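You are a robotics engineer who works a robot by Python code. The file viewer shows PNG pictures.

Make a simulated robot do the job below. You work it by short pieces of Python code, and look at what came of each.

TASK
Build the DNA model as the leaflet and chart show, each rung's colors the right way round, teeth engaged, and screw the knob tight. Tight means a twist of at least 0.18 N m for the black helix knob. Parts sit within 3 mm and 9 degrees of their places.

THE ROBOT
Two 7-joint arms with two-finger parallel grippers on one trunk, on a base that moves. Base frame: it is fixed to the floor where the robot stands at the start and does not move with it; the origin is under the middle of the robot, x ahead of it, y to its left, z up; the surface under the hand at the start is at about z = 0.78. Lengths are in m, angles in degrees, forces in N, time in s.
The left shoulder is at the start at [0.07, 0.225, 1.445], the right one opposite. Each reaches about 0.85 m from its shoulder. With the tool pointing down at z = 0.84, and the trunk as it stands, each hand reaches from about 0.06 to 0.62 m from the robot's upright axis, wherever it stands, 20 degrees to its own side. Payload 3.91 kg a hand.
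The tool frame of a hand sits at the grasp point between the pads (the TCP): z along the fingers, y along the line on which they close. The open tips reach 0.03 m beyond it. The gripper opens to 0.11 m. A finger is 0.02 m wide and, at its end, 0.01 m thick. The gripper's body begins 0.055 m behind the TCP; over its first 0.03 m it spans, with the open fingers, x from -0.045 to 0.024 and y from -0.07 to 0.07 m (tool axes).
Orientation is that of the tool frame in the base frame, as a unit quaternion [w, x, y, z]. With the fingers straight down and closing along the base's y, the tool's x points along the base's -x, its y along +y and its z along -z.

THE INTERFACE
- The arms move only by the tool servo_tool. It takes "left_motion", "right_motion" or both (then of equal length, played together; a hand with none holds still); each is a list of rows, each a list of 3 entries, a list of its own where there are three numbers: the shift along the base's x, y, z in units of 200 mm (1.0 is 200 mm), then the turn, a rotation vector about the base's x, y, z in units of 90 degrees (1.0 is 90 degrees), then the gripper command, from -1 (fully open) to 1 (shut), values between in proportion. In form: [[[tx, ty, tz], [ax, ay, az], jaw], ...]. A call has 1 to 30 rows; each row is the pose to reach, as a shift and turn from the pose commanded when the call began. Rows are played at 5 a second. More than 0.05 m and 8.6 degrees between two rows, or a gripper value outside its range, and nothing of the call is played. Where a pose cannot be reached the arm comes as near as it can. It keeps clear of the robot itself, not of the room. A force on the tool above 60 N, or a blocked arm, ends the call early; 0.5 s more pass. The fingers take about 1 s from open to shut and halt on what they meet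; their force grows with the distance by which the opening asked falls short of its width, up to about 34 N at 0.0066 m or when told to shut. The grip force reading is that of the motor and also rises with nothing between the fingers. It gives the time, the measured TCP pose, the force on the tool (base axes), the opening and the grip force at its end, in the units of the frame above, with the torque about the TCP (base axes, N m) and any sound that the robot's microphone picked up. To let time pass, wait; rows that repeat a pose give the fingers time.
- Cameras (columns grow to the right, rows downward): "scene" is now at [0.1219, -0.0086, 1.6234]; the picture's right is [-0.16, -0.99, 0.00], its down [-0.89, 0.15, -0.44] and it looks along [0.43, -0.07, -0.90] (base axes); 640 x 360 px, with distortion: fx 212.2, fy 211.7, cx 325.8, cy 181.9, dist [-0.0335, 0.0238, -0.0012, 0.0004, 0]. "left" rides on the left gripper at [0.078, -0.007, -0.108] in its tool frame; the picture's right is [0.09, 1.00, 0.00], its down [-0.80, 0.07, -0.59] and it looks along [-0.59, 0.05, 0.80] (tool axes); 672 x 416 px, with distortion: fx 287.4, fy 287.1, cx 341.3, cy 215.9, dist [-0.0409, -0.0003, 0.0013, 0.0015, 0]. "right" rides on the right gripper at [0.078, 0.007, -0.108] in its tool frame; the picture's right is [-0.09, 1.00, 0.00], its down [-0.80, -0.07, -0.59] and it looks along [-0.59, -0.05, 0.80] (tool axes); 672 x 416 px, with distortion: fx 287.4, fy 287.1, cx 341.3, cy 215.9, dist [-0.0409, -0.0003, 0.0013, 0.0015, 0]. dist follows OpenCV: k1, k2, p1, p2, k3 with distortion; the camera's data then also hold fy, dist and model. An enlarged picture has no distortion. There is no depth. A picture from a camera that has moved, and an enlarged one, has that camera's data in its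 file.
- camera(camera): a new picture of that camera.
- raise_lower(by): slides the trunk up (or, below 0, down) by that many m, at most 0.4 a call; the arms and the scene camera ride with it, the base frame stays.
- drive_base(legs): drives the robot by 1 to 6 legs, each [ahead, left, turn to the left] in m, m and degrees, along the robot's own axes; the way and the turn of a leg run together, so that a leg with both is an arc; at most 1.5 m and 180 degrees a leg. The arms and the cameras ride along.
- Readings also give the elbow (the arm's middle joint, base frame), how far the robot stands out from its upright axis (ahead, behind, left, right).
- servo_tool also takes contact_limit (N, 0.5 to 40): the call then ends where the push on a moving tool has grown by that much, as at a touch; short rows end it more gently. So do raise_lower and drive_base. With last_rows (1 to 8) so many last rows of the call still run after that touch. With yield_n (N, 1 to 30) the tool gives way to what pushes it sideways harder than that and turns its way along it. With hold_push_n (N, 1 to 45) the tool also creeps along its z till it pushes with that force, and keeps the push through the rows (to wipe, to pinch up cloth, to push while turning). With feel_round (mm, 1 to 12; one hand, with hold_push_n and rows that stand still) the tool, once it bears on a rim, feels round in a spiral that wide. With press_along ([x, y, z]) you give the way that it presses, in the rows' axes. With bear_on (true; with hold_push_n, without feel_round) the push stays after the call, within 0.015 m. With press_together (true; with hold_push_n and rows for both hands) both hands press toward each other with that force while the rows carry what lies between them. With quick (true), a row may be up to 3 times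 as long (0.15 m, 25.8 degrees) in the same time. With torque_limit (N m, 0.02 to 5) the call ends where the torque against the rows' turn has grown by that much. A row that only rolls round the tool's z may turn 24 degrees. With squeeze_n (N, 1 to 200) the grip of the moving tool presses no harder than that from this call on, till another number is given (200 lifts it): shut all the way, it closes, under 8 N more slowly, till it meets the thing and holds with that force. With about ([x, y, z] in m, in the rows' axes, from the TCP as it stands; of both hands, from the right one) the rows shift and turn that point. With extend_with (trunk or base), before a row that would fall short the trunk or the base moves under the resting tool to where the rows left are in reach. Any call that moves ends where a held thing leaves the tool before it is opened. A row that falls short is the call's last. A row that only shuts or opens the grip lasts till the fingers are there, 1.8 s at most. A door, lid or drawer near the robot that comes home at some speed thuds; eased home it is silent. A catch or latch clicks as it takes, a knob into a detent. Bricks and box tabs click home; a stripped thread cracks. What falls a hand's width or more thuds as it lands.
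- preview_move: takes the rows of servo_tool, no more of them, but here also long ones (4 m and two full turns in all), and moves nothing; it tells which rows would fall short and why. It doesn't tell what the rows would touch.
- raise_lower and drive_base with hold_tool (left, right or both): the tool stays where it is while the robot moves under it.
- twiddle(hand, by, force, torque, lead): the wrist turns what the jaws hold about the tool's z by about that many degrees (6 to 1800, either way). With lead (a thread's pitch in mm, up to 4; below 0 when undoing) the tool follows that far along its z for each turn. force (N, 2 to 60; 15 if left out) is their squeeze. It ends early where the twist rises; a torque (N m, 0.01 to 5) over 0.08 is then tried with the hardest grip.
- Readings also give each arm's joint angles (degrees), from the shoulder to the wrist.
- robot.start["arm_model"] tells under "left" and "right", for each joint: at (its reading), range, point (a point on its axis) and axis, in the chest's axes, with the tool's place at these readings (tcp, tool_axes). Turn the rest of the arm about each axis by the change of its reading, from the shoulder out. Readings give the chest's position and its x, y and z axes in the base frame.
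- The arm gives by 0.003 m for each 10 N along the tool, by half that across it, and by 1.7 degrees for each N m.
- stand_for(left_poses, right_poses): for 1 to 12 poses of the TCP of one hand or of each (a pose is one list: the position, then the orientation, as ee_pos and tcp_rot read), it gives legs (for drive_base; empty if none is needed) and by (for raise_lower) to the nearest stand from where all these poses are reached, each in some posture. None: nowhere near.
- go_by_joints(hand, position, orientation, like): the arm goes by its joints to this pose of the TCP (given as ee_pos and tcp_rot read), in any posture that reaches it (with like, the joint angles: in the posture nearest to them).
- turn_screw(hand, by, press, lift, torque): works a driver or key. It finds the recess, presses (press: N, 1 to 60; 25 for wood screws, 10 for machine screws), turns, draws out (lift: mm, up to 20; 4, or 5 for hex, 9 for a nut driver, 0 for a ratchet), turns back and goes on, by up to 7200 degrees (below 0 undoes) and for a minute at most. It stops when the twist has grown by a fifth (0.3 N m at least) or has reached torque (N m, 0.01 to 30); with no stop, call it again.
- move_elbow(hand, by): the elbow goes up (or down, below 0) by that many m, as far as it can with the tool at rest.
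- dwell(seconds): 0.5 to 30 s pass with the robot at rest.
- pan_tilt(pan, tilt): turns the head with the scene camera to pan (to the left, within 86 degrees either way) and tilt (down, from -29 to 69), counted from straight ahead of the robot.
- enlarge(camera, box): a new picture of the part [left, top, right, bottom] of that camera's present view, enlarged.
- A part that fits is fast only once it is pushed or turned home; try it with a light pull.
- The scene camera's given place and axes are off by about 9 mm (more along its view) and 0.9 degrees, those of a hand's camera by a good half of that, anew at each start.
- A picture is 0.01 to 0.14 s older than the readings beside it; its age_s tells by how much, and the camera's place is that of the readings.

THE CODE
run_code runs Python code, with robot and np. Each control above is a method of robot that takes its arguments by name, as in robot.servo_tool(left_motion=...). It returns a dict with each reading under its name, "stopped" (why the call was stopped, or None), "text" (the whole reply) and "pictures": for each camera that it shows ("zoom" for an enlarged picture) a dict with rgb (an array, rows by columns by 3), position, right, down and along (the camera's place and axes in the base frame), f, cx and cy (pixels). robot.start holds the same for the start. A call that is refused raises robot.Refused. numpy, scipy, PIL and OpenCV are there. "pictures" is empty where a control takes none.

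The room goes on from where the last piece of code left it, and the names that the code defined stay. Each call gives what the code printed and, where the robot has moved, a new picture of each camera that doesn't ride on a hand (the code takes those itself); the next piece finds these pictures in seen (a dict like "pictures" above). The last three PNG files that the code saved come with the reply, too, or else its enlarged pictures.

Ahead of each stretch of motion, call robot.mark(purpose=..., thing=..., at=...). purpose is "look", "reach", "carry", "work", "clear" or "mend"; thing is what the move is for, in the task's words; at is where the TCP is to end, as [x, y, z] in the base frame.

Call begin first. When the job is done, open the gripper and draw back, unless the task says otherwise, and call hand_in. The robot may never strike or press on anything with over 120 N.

Request:
begin()

```text
The code runs in /workdir/runs/start0.
time: 0.0
left_ee_pos: [0.4081, 0.5875, 1.0244]
left_tcp_rot: [-0.001, 0.0, 1.0, -0.001]
left_ft_force: [0.2, 0.2, 0.0]
left_torque: [0.03, 0.0, 0.0]
left_finger_gap: 0.1102
left_gripper_force: 0.0
left_joint angles: [15.9, 16.2, 45.7, 77.2, -3.0, -99.6, -44.9]
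left_elbow: [0.1612, 0.3232, 1.1765]
right_ee_pos: [0.4263, -0.1229, 1.0025]
right_tcp_rot: [-0.001, 0.0, 1.0, -0.002]
right_ft_force: [-0.4, 0.7, -0.6]
right_torque: [-0.03, 0.03, 0.02]
right_finger_gap: 0.11
right_gripper_force: 0.1
right_joint angles: [-2.2, -1.1, -13.3, 102.9, -8.2, -101.0, 21.3]
right_elbow: [0.0788, -0.2136, 1.144]
trunk travel left (down, up): [-0.94, 0.0]
robot x, y, heading: [-0.0006, 0.003, -0.1]
stands out: [0.474, 0.265, 0.657, 0.279]
chest position: [0.0032, 0.0022, 1.4445]
chest axes: [[1.0, 0.0, -0.003], [0.0, 1.0, -0.0016], [0.003, 0.0016, 1.0]]
head pan, tilt: [-9.4, 63.7]
at 0 s; pictures: scene
```

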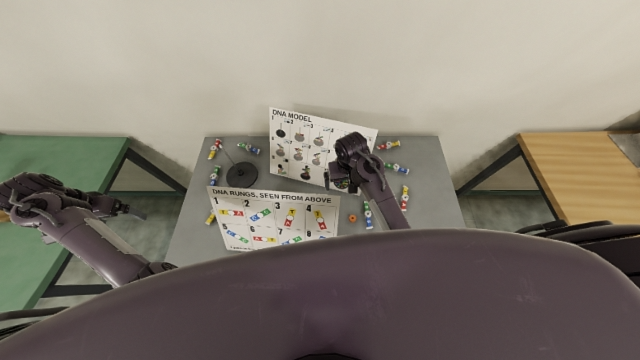

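```python
print(robot.start.keys())
from PIL import Image
def save(p,name): Image.fromarray(p['rgb']).save(name)
r=robot.enlarge(camera='scene',box=[260,100,390,200]); save(r['pictures']['zoom'],'a.png'); print(r['text'])
r=robot.enlarge(camera='scene',box=[200,175,350,260]); save(r['pictures']['zoom'],'b.png')
r=robot.enlarge(camera='scene',box=[160,100,480,280]); save(r['pictures']['zoom'],'c.png')
print({k:v for k,v in r['pictures']['zoom'].items() if k!='rgb'}, r['pictures']['zoom']['rgb'].shape)
```

```text
dict_keys(['stopped', 'text', 'time', 'left_ee_pos', 'left_tcp_rot', 'left_ft_force', 'left_torque', 'left_finger_gap', 'left_gripper_force', 'left_joint angles', 'left_elbow', 'right_ee_pos', 'right_tcp_rot', 'right_ft_force', 'right_torque', 'right_finger_gap', 'right_gripper_force', 'right_joint angles', 'right_elbow', 'trunk travel left (down, up)', 'robot x, y, heading', 'stands out', 'chest position', 'chest axes', 'head pan, tilt', 'pictures', 'arm_model'])
3.56 times; it has an f, cx and cy of its own
{'position': array([ 0.1219, -0.0086,  1.6234]), 'right': array([-0.1641, -0.9864,  0.002 ]), 'down': array([-0.8856,  0.1464, -0.4407]), 'along': array([ 0.4345, -0.0741, -0.8976]), 'f': 416.4, 'cx': 331.7, 'cy': 162.4, 'age_s': 0.118} (358, 640, 3)
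at 0 s; pictures: a.png, b.png, c.png
```

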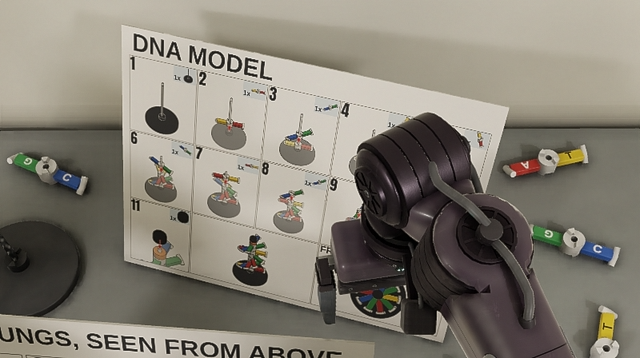

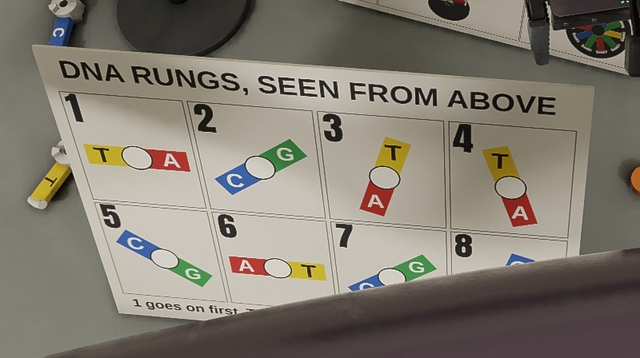

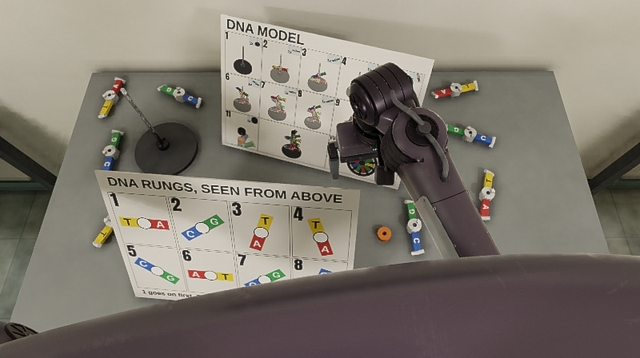

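```python
r=robot.camera(camera='right'); save(r['pictures']['right'],'a.png');print({k:v for k,v in r['pictures']['right'].items() if k!='rgb'})
r=robot.camera(camera='left'); save(r['pictures']['left'],'b.png')
r=robot.enlarge(camera='scene',box=[200,130,280,190]); save(r['pictures']['zoom'],'c.png')
print(robot.start['arm_model'])
```

```text
{'position': array([ 0.3483, -0.115 ,  1.112 ]), 'right': array([ 0.0863,  0.9962, -0.002 ]), 'down': array([ 0.8024, -0.0683,  0.5929]), 'along': array([ 0.5905, -0.0528, -0.8053]), 'f': 287.4, 'cx': 341.3, 'cy': 215.9, 'fy': 287.1, 'dist': array([-0.0409, -0.0003,  0.0013,  0.0015,  0.    ]), 'model': 'radial', 'age_s': 0.108}
{'left': {'at': [15.91, 16.16, 45.71, 77.18, -2.96, -99.62, -44.95], 'range': [[-66.0, 170.0], [-23.0, 147.0], [-147.0, 147.0], [2.0, 144.0], [-84.0, 84.0], [-115.0, 115.0], [-172.0, 172.0]], 'point': [[0.0657, 0.1528, 0.0006], [0.0657, 0.2228, 0.0007], [0.0897, 0.2479, -0.0823], [0.1579, 0.3204, -0.2683], [0.3483, 0.5314, -0.239], [0.4005, 0.5836, -0.2261], [0.4008, 0.5838, -0.2811]], 'axis': [[0.0, -1.0, -0.0016], [0.9609, -0.0004, 0.277], [-0.2661, -0.2798, 0.9225], [0.7416, -0.6707, 0.0105], [-0.1228, -0.1204, 0.9851], [0.7065, -0.7077, 0.0016], [-0.0047, -0.0024, 1.0]], 'slides': [False, False, False, False, False, False, False], 'tcp': [0.4014, 0.5841, -0.4161], 'tool_axes': [[-1.0, -0.0001, -0.0047], [-0.0001, 1.0, 0.0024], [0.0047, 0.0024, -1.0]]}, 'right': {'at': [-2.17, -1.09, -13.34, 102.87, -8.19, -101.01, 21.33], 'range': [[-66.0, 170.0], [-23.0, 147.0], [-147.0, 147.0], [2.0, 144.0], [-84.0, 84.0], [-115.0, 115.0], [-172.0, 172.0]], 'point': [[0.0657, -0.1572, 0.0001], [0.0657, -0.2272, 0.0], [0.0626, -0.2254, -0.0899], [0.0747, -0.2164, -0.3003], [0.3508, -0.1522, -0.2646], [0.4193, -0.1254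, -0.2499], [0.4196, -0.1253, -0.3049]], 'axis': [[0.0, -1.0, -0.0016], [-0.9994, -0.0001, 0.0348], [-0.0348, 0.0207, -0.9992], [0.23, -0.9728, -0.0281], [0.1827, 0.0715, -0.9806], [0.3638, -0.9315, -0.0002], [0.0048, 0.0021, -1.0]], 'slides': [False, False, False, False, False, False, False], 'tcp': [0.4202, -0.125, -0.4399], 'tool_axes': [[-1.0, 0.0, -0.0048], [0.0, 1.0, 0.0021], [0.0048, 0.0021, -1.0]]}}
at 0 s; pictures: a.png, b.png, c.png
```

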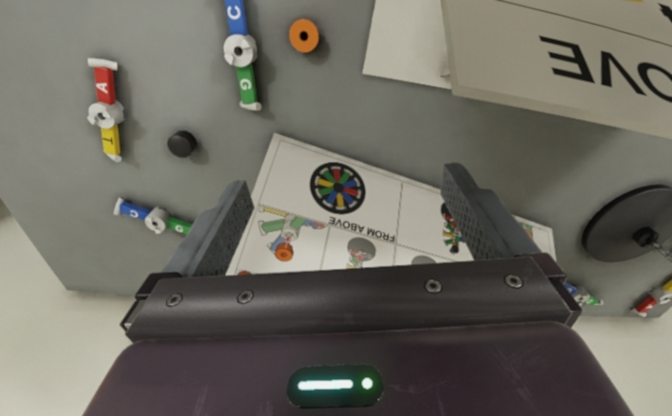

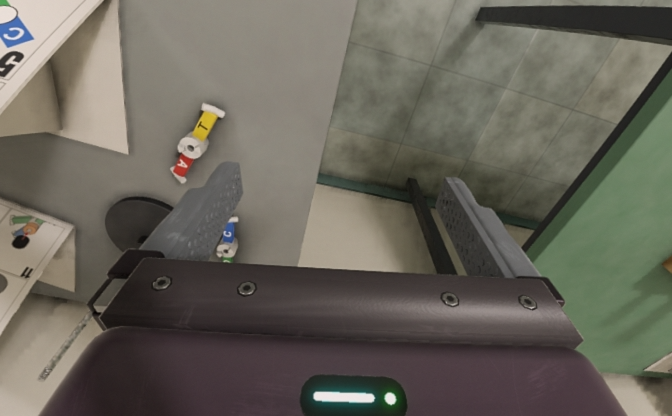

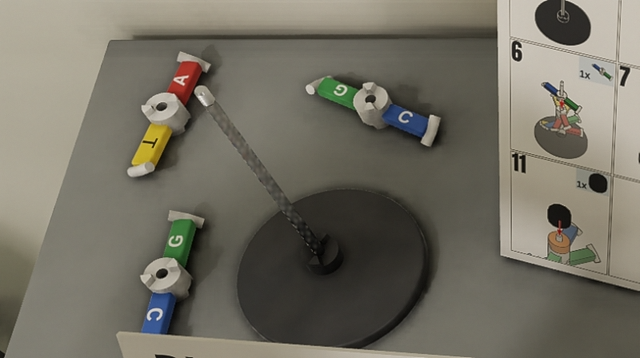

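```python
def zoom(cam,box,name,scale=2):
    r=robot.enlarge(camera=cam,box=box); p=r['pictures']['zoom']
    im=Image.fromarray(p['rgb']); 
    if scale!=1: im=im.resize((im.width*scale,im.height*scale),Image.LANCZOS)
    im.save(name); return p
zoom('scene',[264,104,344,149],'a.png')
zoom('scene',[264,138,344,183],'b.png')
p=zoom('right',[240,130,480,280],'c.png')
Image.open('c.png').rotate(180).save('c.png')
```

```text
at 0 s; pictures: a.png, b.png, c.png
```

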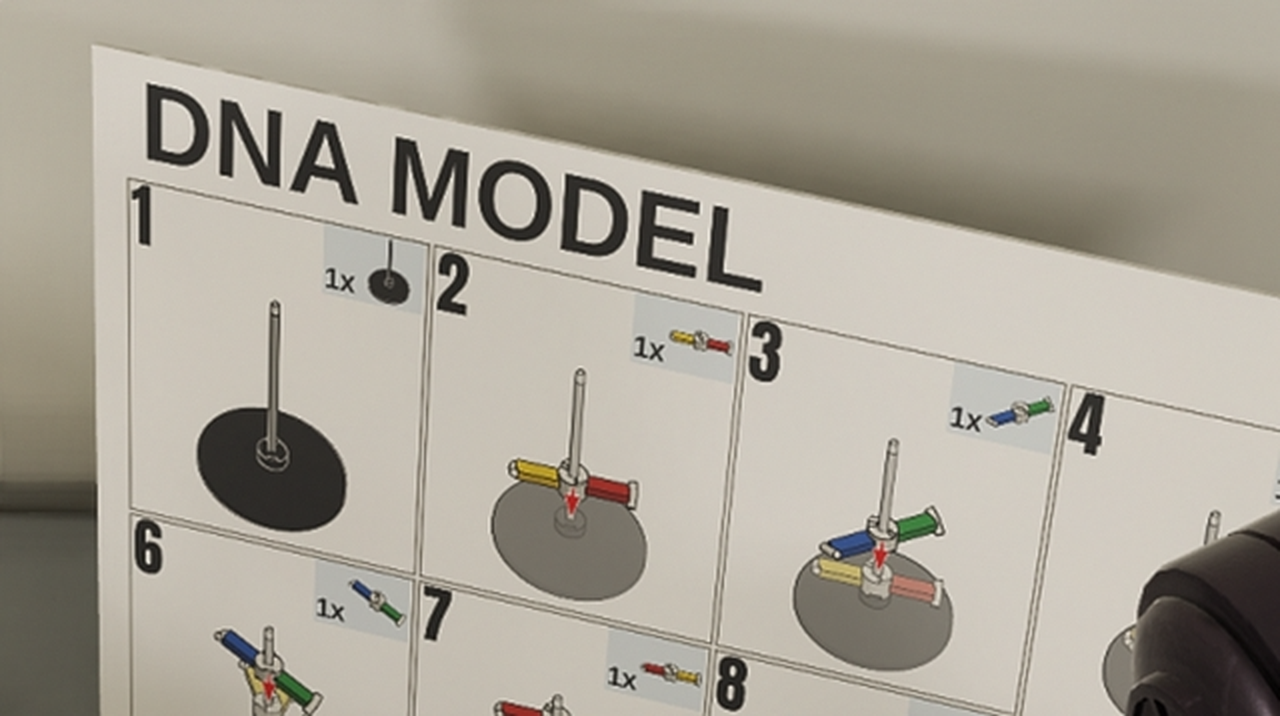

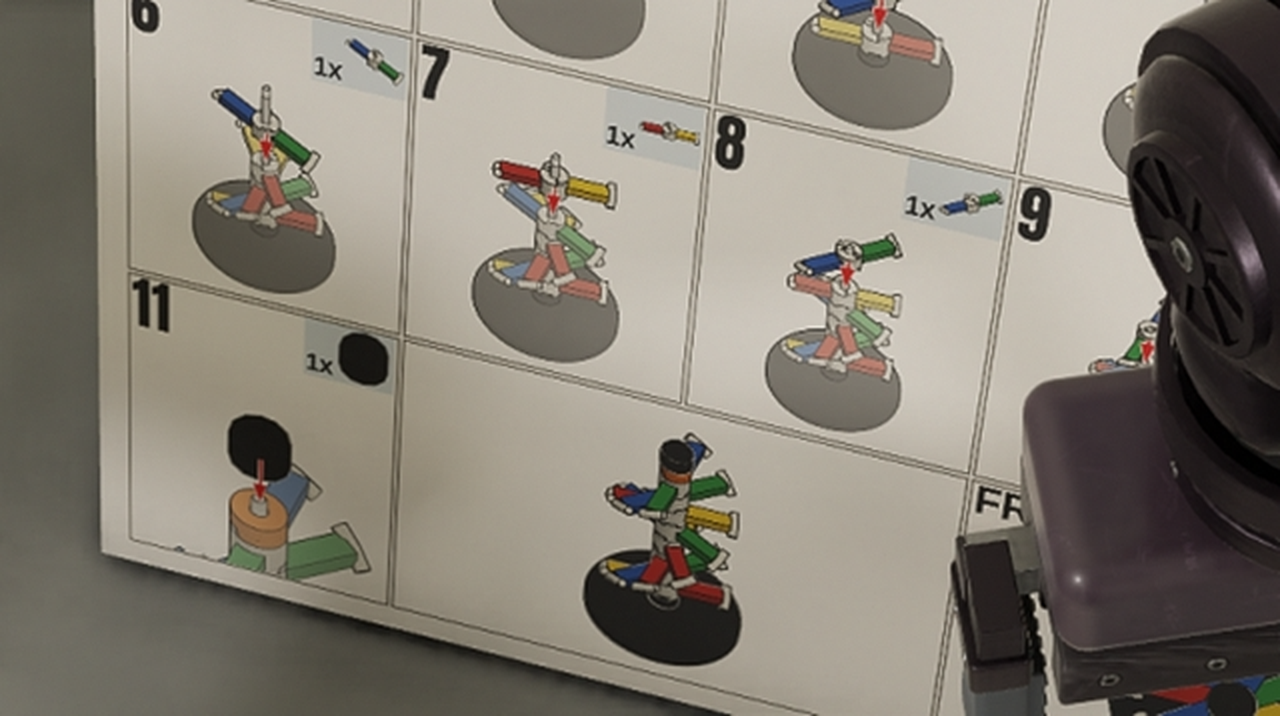

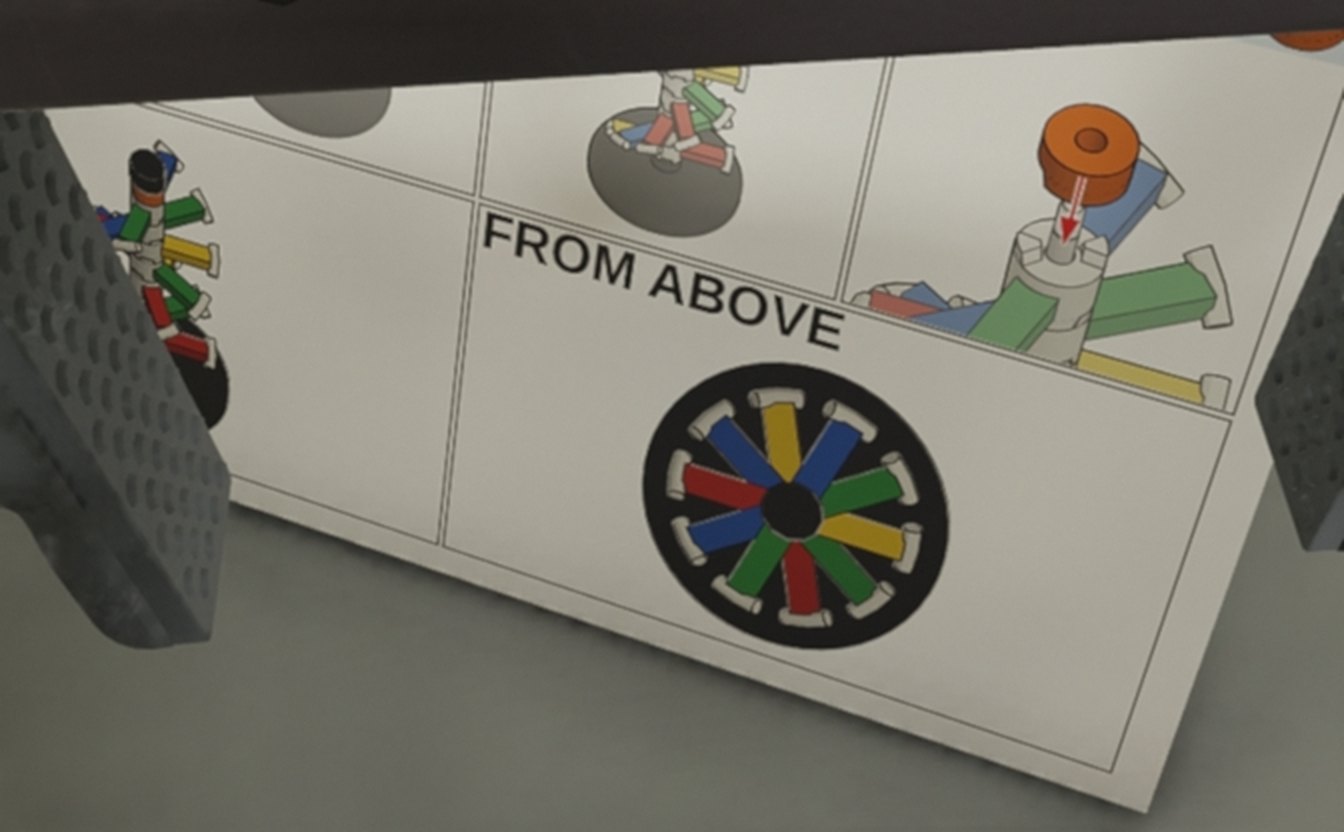

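```python
import cv2
from scipy.spatial.transform import Rotation as Rot
np.set_printoptions(precision=4,suppress=True)
def Kof(p): return np.array([[p['f'],0,p['cx']],[0,p.get('fy',p['f']),p['cy']],[0,0,1.]])
def Rof(p): return np.array([p['right'],p['down'],p['along']])
def ray(p,u,v):
    d=p.get('dist',None)
    if d is None: x=np.array([(u-p['cx'])/p['f'],(v-p['cy'])/p.get('fy',p['f'])])
    else: x=cv2.undistortPoints(np.array([[[u,v]]],float),Kof(p),np.array(d,float))[0,0]
    r=Rof(p).T@np.array([x[0],x[1],1.]); return r/np.linalg.norm(r)
def onz(p,u,v,z):
    r=ray(p,u,v); o=np.array(p['position']); return o+r*(z-o[2])/r[2]
def proj(p,P):
    P=np.atleast_2d(np.array(P,float)); c=(P-np.array(p['position']))@Rof(p).T
    d=p.get('dist',None)
    uv,_=cv2.projectPoints(c,np.zeros(3),np.zeros(3),Kof(p),np.array(d,float) if d is not None else np.zeros(5))
    return uv[:,0,:]
def tri(obs):
    A=np.zeros((3,3));b=np.zeros(3)
    for p,u,v in obs:
        r=ray(p,u,v);M=np.eye(3)-np.outer(r,r);A+=M;b+=M@np.array(p['position'])
    X=np.linalg.solve(A,b)
    res=[np.linalg.norm(np.cross(ray(p,u,v),X-np.array(p['position']))) for p,u,v in obs]
    return X,np.array(res)
S0=robot.camera(camera='scene')['pictures']['scene']
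R0=robot.camera(camera='right')['pictures']['right']
L0=robot.camera(camera='left')['pictures']['left']
zs1=zoom('scene',[340,180,420,235],'a.png')
zr1=zoom('right',[180,0,340,120],'b.png')
zl1=zoom('left',[130,90,270,190],'c.png')
for z in (zs1,zr1,zl1): print({k:v for k,v in z.items() if k!='rgb'},z['rgb'].shape)
```

```text
{'position': array([ 0.1219, -0.0086,  1.6234]), 'right': array([-0.1641, -0.9864,  0.002 ]), 'down': array([-0.8856,  0.1464, -0.4407]), 'along': array([ 0.4345, -0.0741, -0.8976]), 'f': 1368.7, 'cx': -31.9, 'cy': 12.1, 'age_s': 0.118} (358, 640, 3)
{'position': array([ 0.3483, -0.115 ,  1.112 ]), 'right': array([ 0.0863,  0.9962, -0.002 ]), 'down': array([ 0.8024, -0.0683,  0.5929]), 'along': array([ 0.5905, -0.0528, -0.8053]), 'f': 921.0, 'cx': 608.9, 'cy': 725.5, 'age_s': 0.108} (416, 672, 3)
{'position': array([0.3292, 0.5805, 1.1342]), 'right': array([-0.0899,  0.9959,  0.0006]), 'down': array([0.8017, 0.0719, 0.5934]), 'along': array([ 0.5909,  0.0538, -0.805 ]), 'f': 1139.2, 'cx': 913.1, 'cy': 519.3, 'age_s': 0.103} (416, 672, 3)
at 0 s; pictures: a.png, b.png, c.png
```

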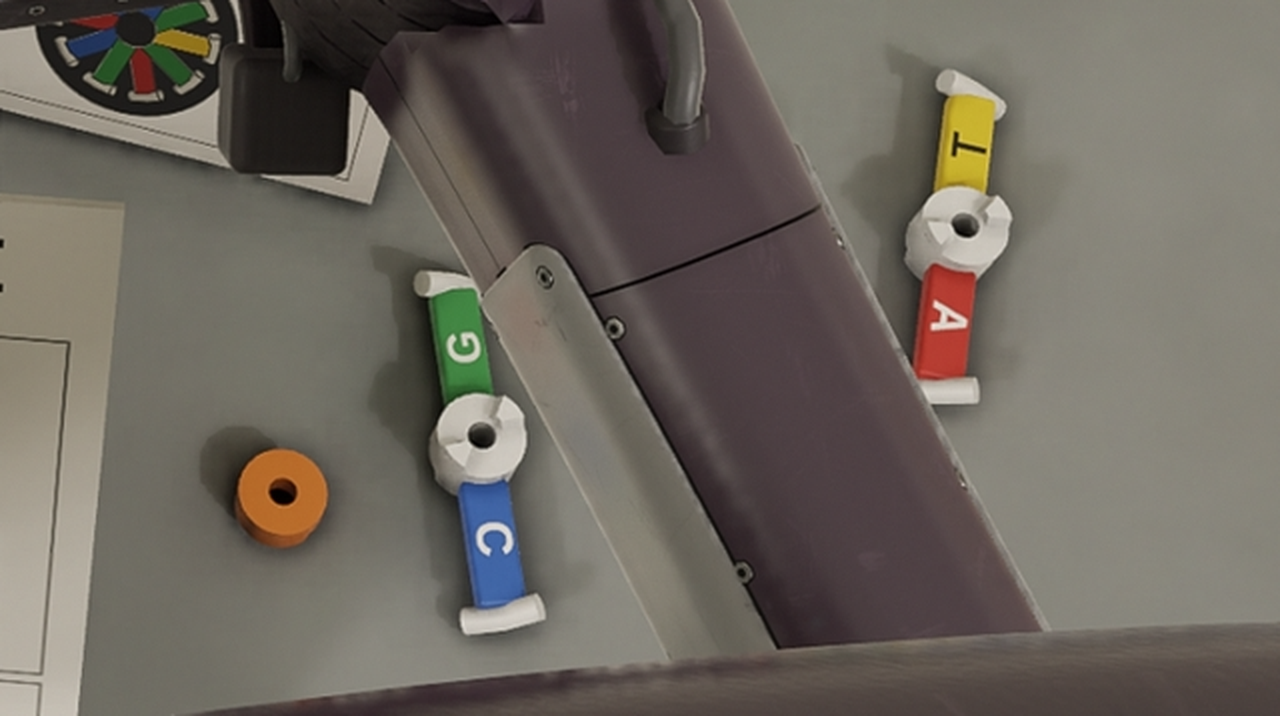

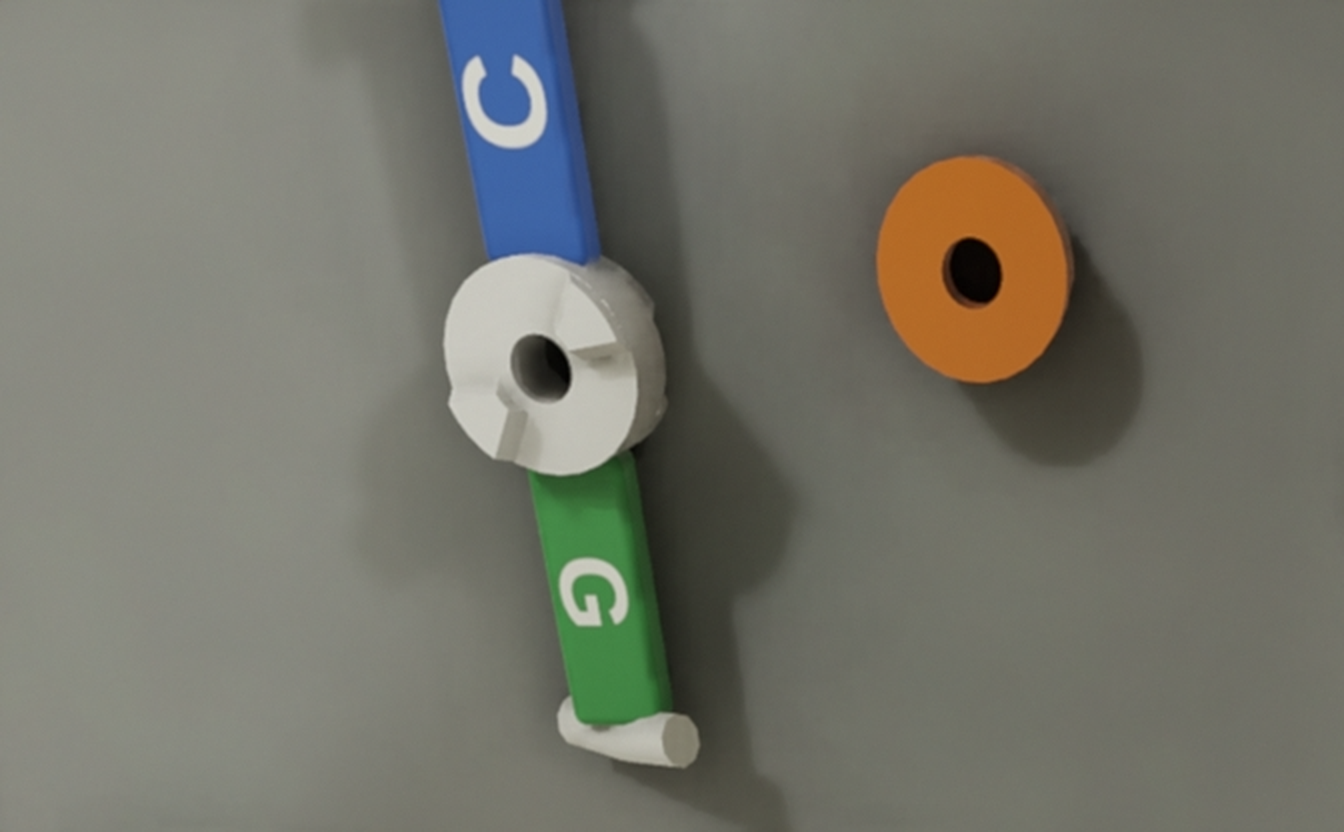

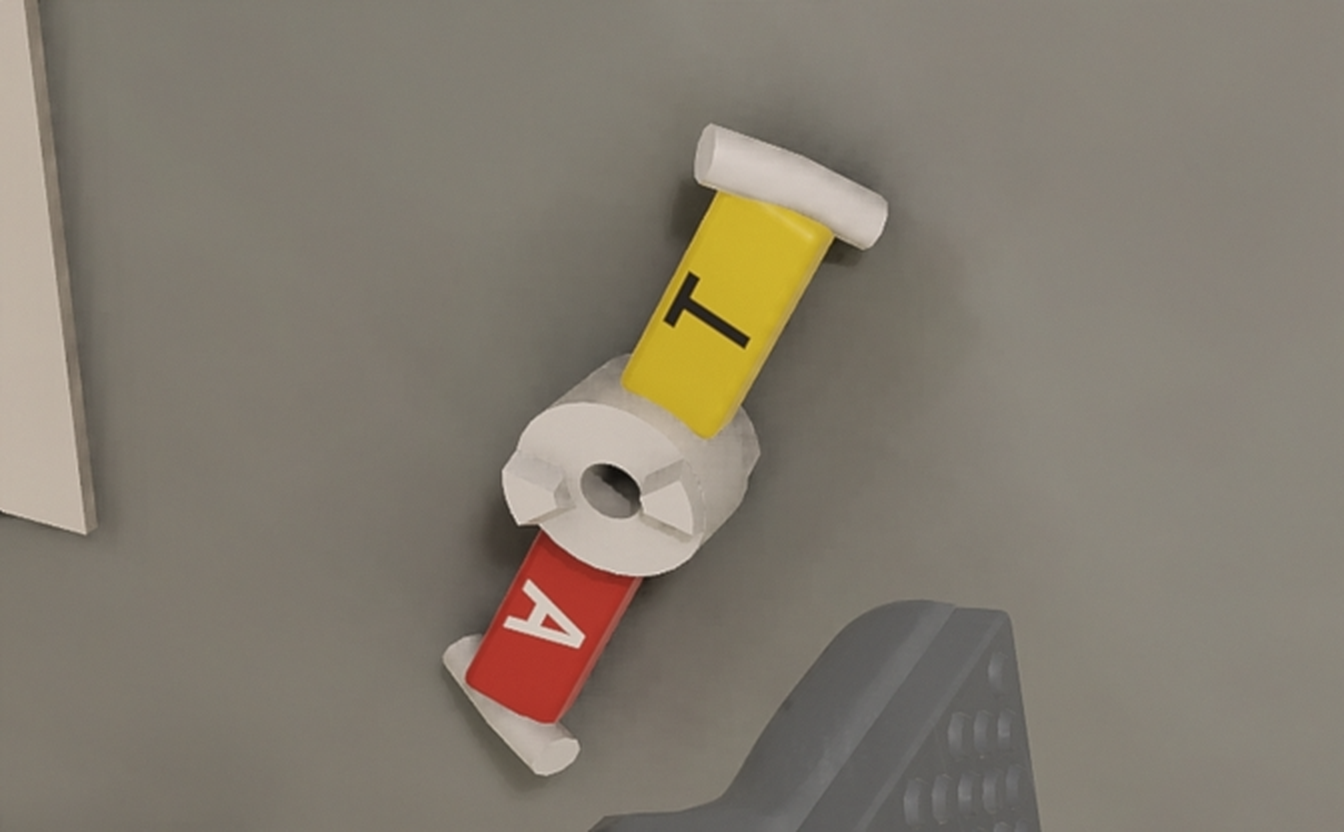

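```python
def h(u,v): return ((u+0.5)/2-0.5,(v+0.5)/2-0.5)
print('CG hole',tri([(zs1,*h(481,435)),(zr1,*h(541,368))]))
print('spacer hole',tri([(zs1,*h(283,491)),(zr1,*h(972,272))]))
for z in (0.79,0.80,0.81):
    print(z,onz(zs1,*h(481,435),z),onz(zr1,*h(541,368),z),onz(zs1,*h(283,491),z),onz(zr1,*h(972,272),z))
z=0.80
print('hub dia',np.linalg.norm(onz(zr1,*h(444,350),z)-onz(zr1,*h(637,378),z)),'hole',np.linalg.norm(onz(zr1,*h(511,364),z)-onz(zr1,*h(571,372),z)))
print('half len',onz(zr1,*h(620,722),z-0.004)-onz(zr1,*h(541,368),z))
zs2=zoom('scene',[212,140,272,195],'a.png')
zr2=zoom('right',[572,170,672,290],'b.png')
zl2=zoom('left',[20,180,200,400],'c.png')
```

```text
CG hole (array([ 0.3781, -0.2459,  0.7086]), array([0.0016, 0.0016]))
spacer hole (array([ 0.3691, -0.1672,  0.7127]), array([0.0044, 0.0044]))
0.79 [ 0.3547 -0.2234  0.79  ] [ 0.3725 -0.2208  0.79  ] [ 0.3472 -0.1577  0.79  ] [ 0.366  -0.1537  0.79  ]
0.8 [ 0.352  -0.2208  0.8   ] [ 0.3718 -0.2175  0.8   ] [ 0.3445 -0.1559  0.8   ] [ 0.3655 -0.1525  0.8   ]
0.81 [ 0.3492 -0.2183  0.81  ] [ 0.371  -0.2142  0.81  ] [ 0.3418 -0.1541  0.81  ] [ 0.3649 -0.1513  0.81  ]
hub dia 0.027781376991428918 hole 0.008654697677489866
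half len [ 0.0509 -0.0037 -0.004 ]
at 0 s; pictures: a.png, b.png, c.png
```

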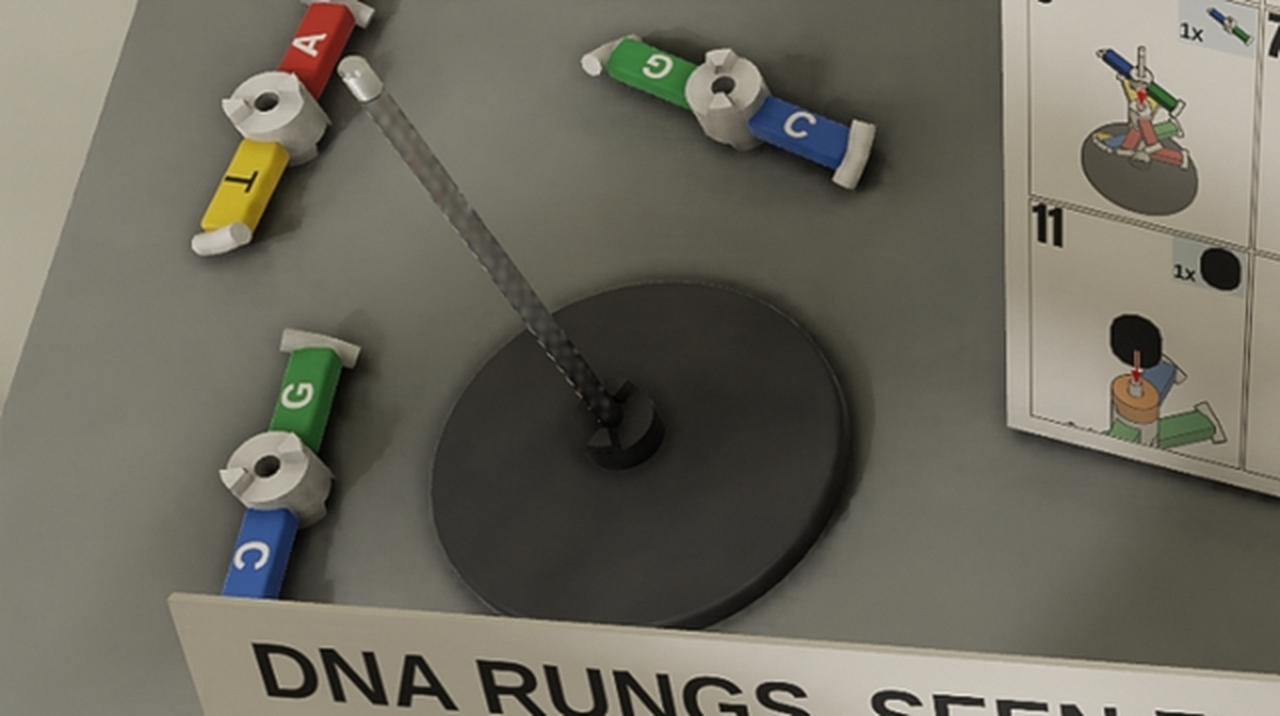

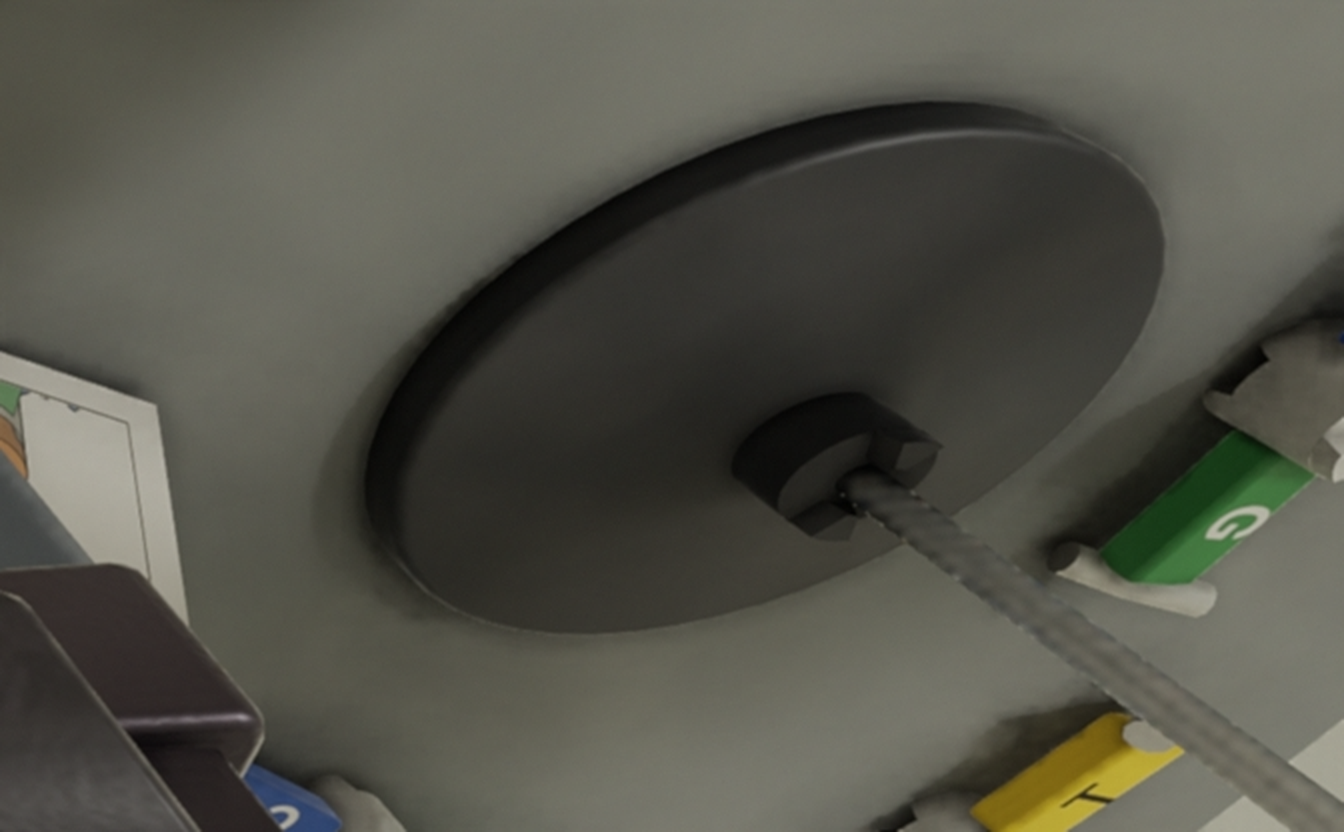

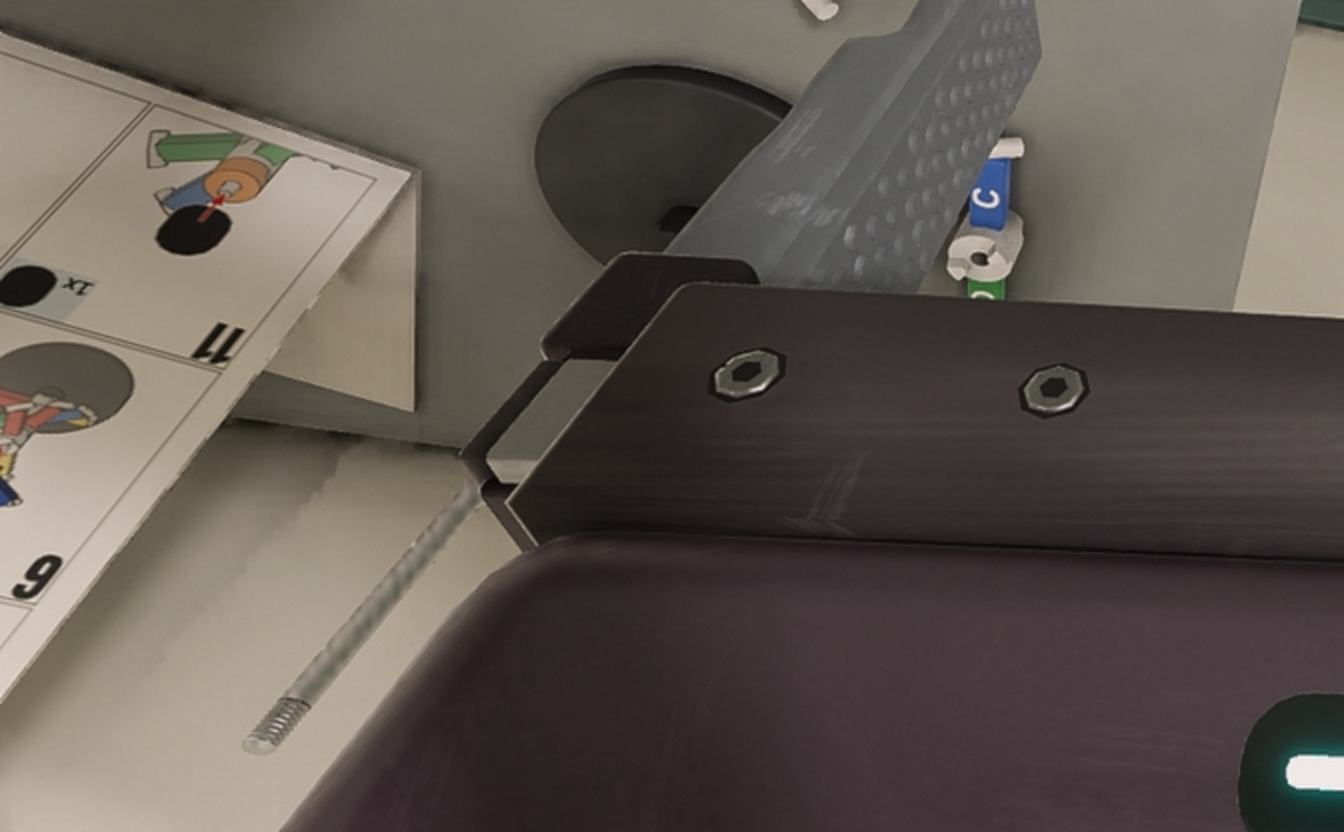

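```python
print('rod base',tri([(zs2,*h(608,415)),(zr2,*h(858,487))]))
print('rod tip',tri([(zs2,*h(353,68)),(zl2,*h(260,745))]))
print('CG left hole',tri([(zs2,*h(267,467)),(zl2,*h(980,260))]))
print('leaflet BL corner',tri([(zs2,*h(1008,426)),(zl2,*h(414,172)),(zr2,*h(157,404))]))
names={'AT_L1':(217,148),'CG_L1':(248,148),'CG_L2':(214,176),'AT_L2':(215,212),'CG_R1':(367,214),'AT_R1':(405,197),'CG_R2':(396,167),'AT_R2':(389,145),'spacer':(352,218),'base':(242,174)}
for k,(u,v) in names.items(): print(k,onz(S0,u,v,0.80))
print('knob',onz(R0,179,144,0.80))
for k,(u,v) in {'tblFL':(205,137),'tblFR':(438,136),'tblL':(165,260),'tblR':(465,228),'leafBL':(269,171),'leafBR':(358,195),'chartBL':(227,250)}.items(): print(k,onz(S0,u,v,0.78))
print('chart TR',tri([(S0,340,196),(R0,453,95)]))
zl3=zoom('left',[0,0,160,160],'a.png')
zr3=zoom('right',[350,0,672,200],'b.png')
zs3=zoom('scene',[200,205,300,262],'c.png')
```

```text
rod base (array([0.6248, 0.2831, 0.8264]), array([0.008, 0.008]))
rod tip (array([0.6413, 0.2982, 1.0055]), array([0.0125, 0.0125]))
CG left hole (array([0.6513, 0.4205, 0.7914]), array([0.0138, 0.0138]))
leaflet BL corner (array([0.6342, 0.1708, 0.7811]), array([0.0162, 0.0113, 0.0055]))
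AT_L1 [0.7804 0.4014 0.8   ]
CG_L1 [0.756  0.2559 0.8   ]
CG_L2 [0.6293 0.4055 0.8   ]
AT_L2 [0.4588 0.3908 0.8   ]
CG_R1 [ 0.3507 -0.2168  0.8   ]
AT_R1 [ 0.3963 -0.3928  0.8   ]
CG_R2 [ 0.5426 -0.4001  0.8   ]
AT_R2 [ 0.6643 -0.4045  0.8   ]
spacer [ 0.3444 -0.1534  0.8   ]
base [0.6192 0.2827 0.8   ]
knob [ 0.4578 -0.3139  0.8   ]
tblFL [0.8745 0.4752 0.78  ]
tblFR [ 0.6911 -0.6739  0.78  ]
tblL [0.3031 0.5767 0.78  ]
tblR [ 0.2325 -0.5991  0.78  ]
leafBL [0.6269 0.1678 0.78  ]
leafBR [ 0.4454 -0.2046  0.78  ]
chartBL [0.303  0.3454 0.78  ]
chart TR (array([ 0.3618, -0.0902,  1.0331]), array([0.0074, 0.0074]))
at 0 s; pictures: a.png, b.png, c.png
```

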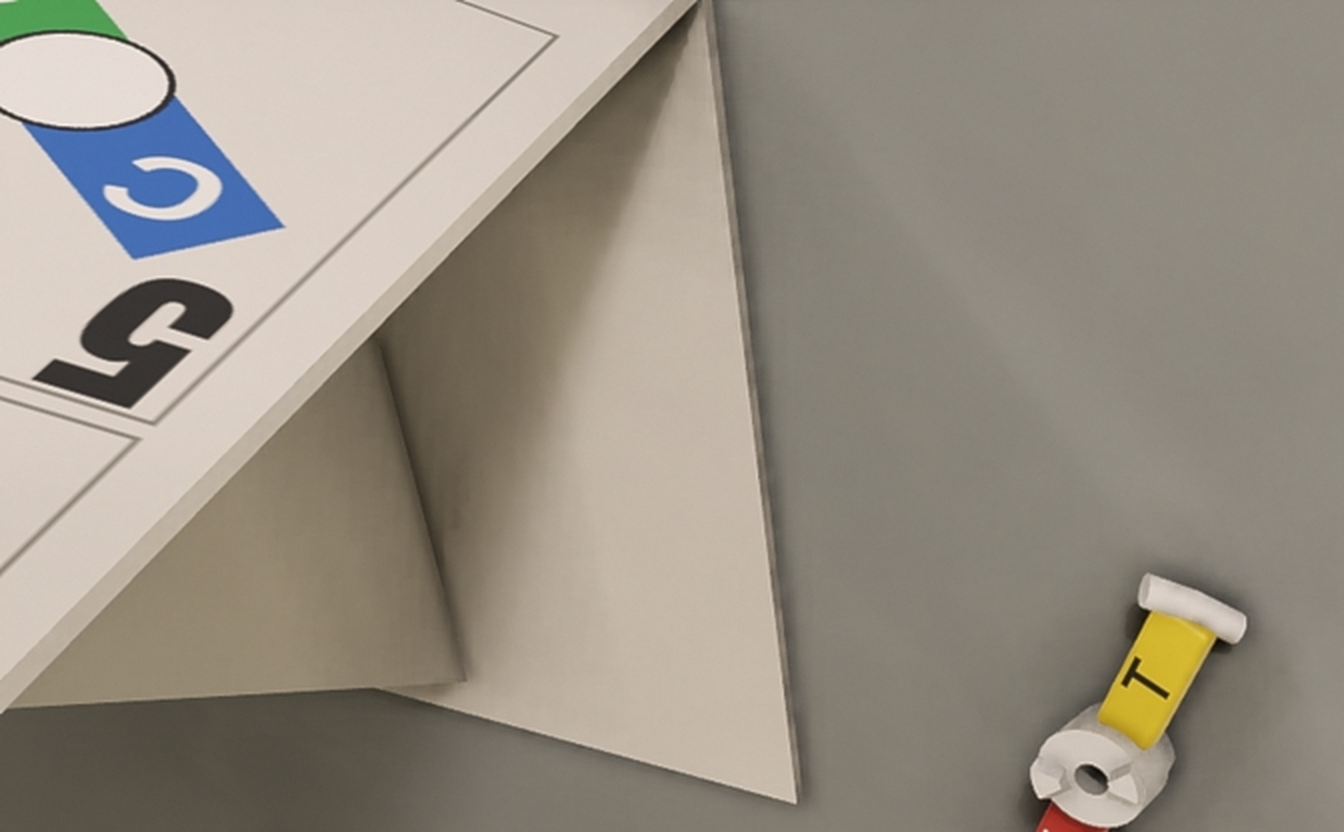

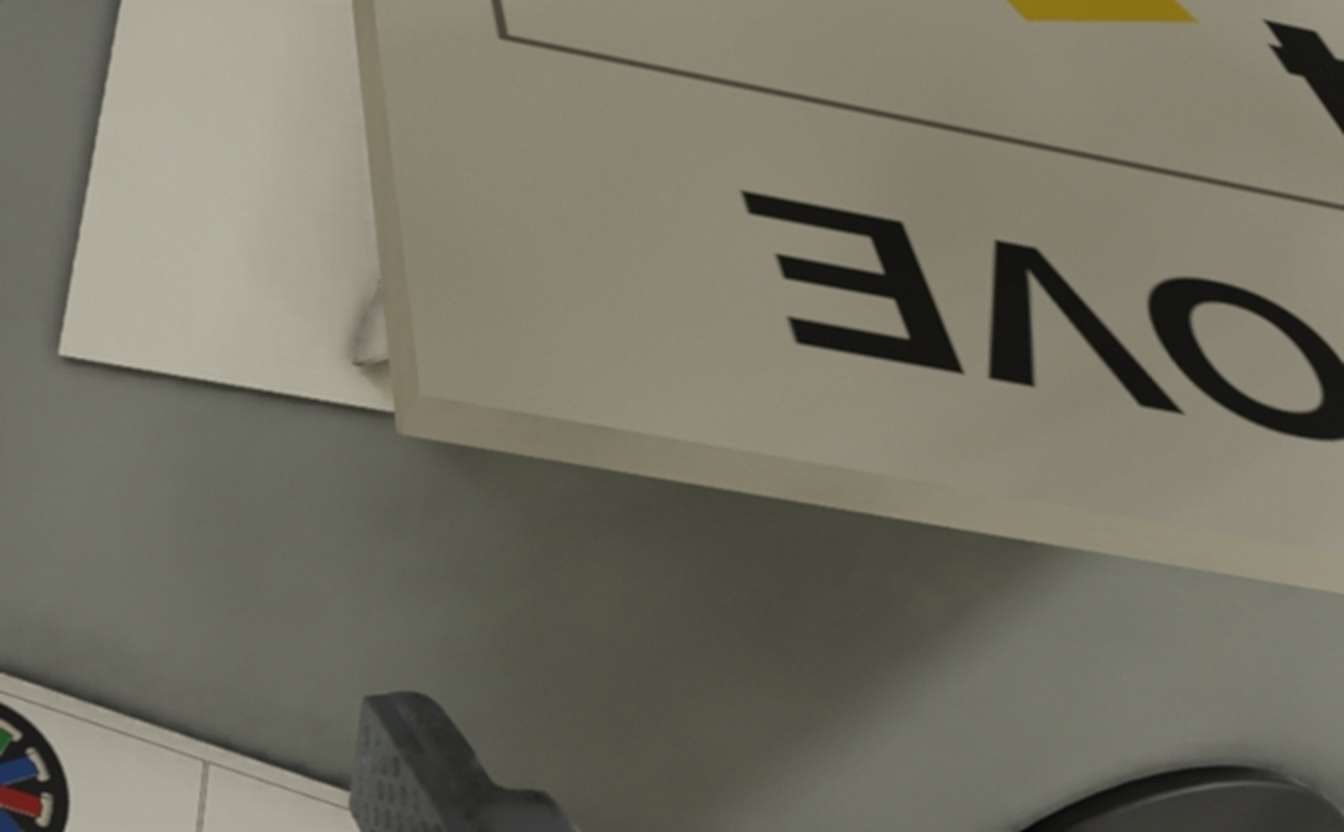

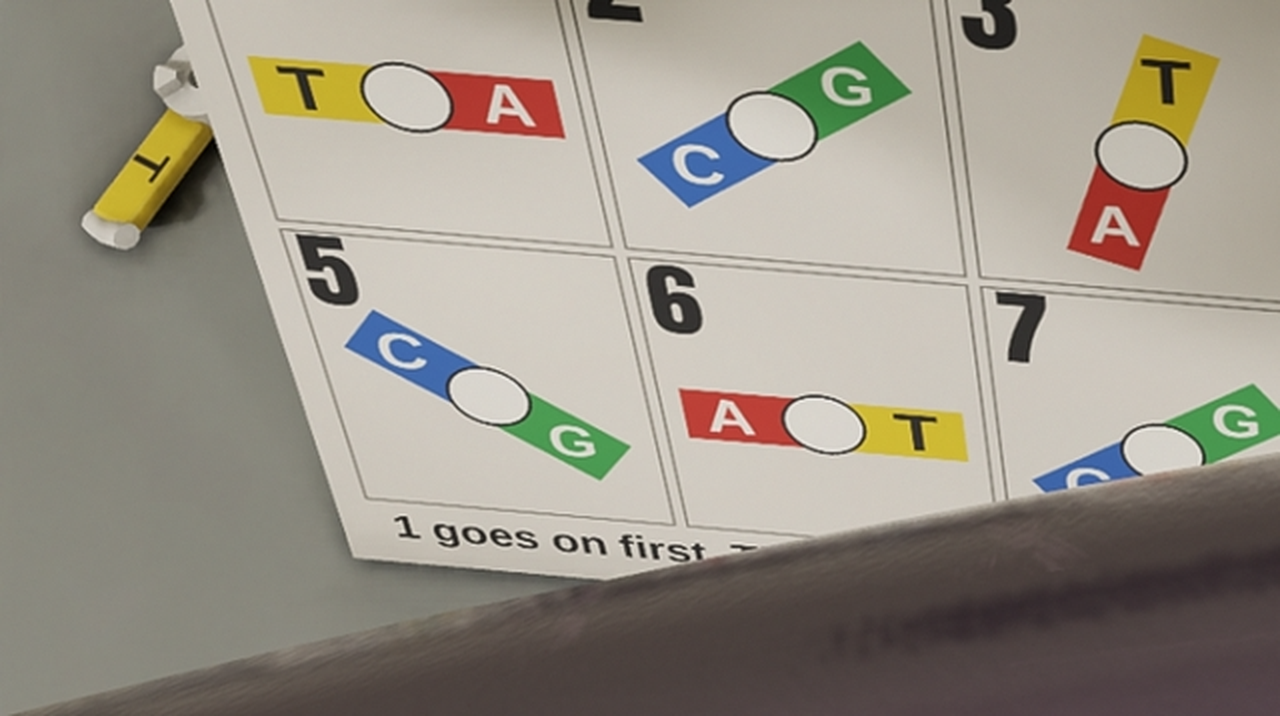

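```python
robot.mark(purpose='look',thing='chart',at=list(robot.start['right_ee_pos']))
r=robot.pan_tilt(pan=0,tilt=69); print(r['text'])
last=r
zs4=zoom('scene',[230,160,380,250],'a.png')
print({k:v for k,v in zs4.items() if k!='rgb'})
```

```text
time: 1.1
left_ee_pos: [0.4082, 0.5878, 1.0242]
left_tcp_rot: [-0.001, 0.0, 1.0, -0.002]
left_ft_force: [-1.1, 0.0, -0.2]
left_torque: [-0.01, 0.02, 0.02]
left_finger_gap: 0.1102
left_gripper_force: 0.1
left_joint angles: [16.0, 16.2, 45.7, 77.0, -3.0, -99.6, -45.0]
left_elbow: [0.1635, 0.32, 1.1762]
right_ee_pos: [0.4263, -0.1226, 1.0024]
right_tcp_rot: [-0.001, 0.0, 1.0, -0.002]
right_ft_force: [0.2, 0.0, 0.0]
right_torque: [-0.02, -0.02, -0.04]
right_finger_gap: 0.11
right_gripper_force: 0.0
right_joint angles: [-2.1, -1.1, -13.4, 102.8, -8.2, -101.1, 21.4]
right_elbow: [0.0788, -0.2136, 1.144]
trunk travel left (down, up): [-0.94, 0.0]
robot x, y, heading: [-0.0006, 0.003, -0.1]
stands out: [0.475, 0.265, 0.658, 0.279]
chest position: [0.0032, 0.0022, 1.4445]
chest axes: [[1.0, 0.0, -0.003], [0.0, 1.0, -0.0016], [0.003, 0.0016, 1.0]]
head pan, tilt: [-0.1, 68.7]
{'position': array([0.1155, 0.0024, 1.6178]), 'right': array([-0.0011, -1.    ,  0.0016]), 'down': array([-0.9329,  0.0004, -0.3603]), 'along': array([ 0.3603, -0.0018, -0.9328]), 'f': 835.8, 'cx': 403.0, 'cy': 86.7, 'age_s': 0.093}
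at 1 s; pictures: scene, a.png
```

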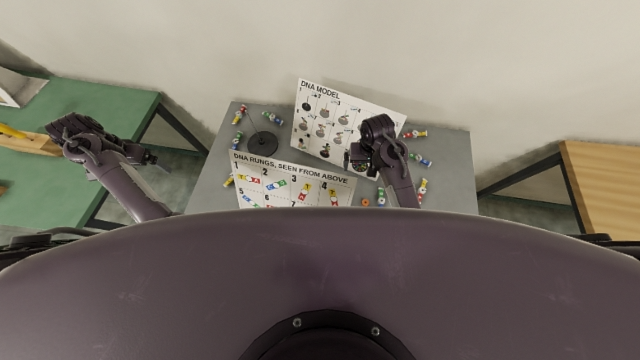

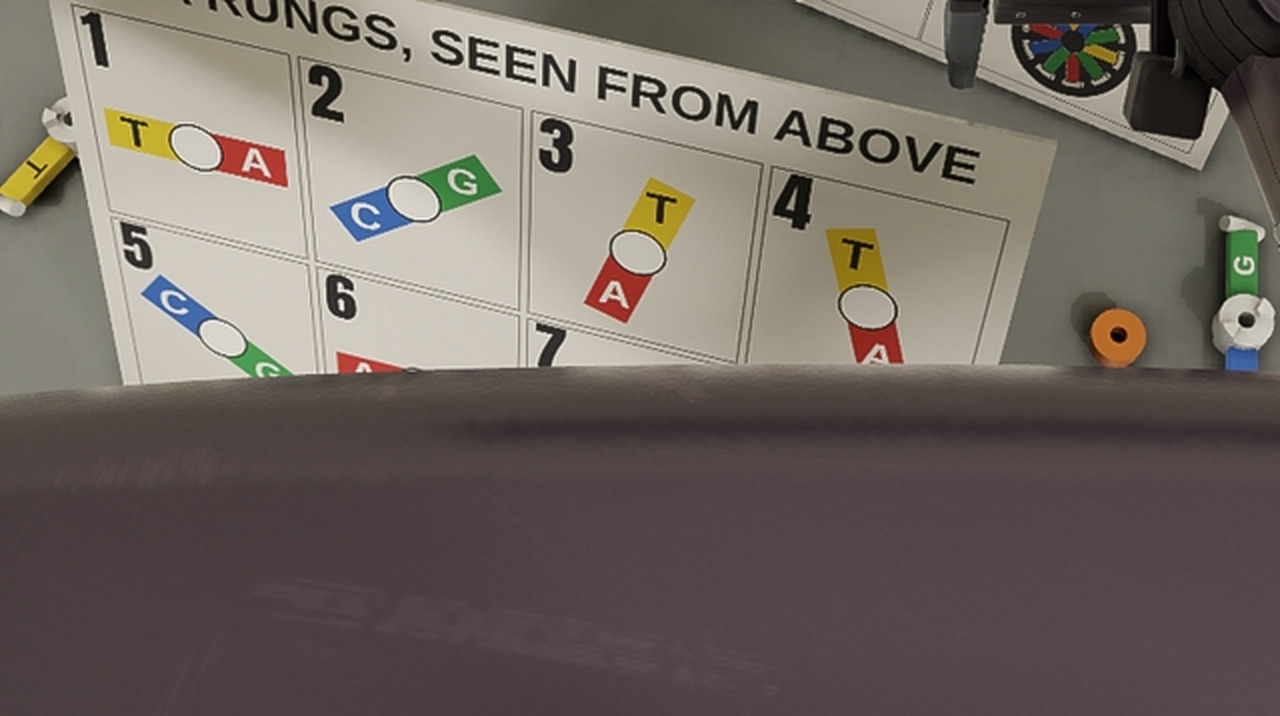

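```python
S1=seen['scene']
r=robot.pan_tilt(pan=0,tilt=48); last=r
zs4=zoom('scene',[210,220,380,350],'a.png')
print({k:v for k,v in zs4.items() if k!='rgb'})
```

```text
{'position': array([0.1423, 0.0025, 1.6448]), 'right': array([-0.001 , -1.    ,  0.0016]), 'down': array([-0.7448, -0.0003, -0.6673]), 'along': array([ 0.6673, -0.0018, -0.7448]), 'f': 573.2, 'cx': 404.2, 'cy': -103.6, 'age_s': 0.099}
at 2 s; pictures: scene, a.png
```

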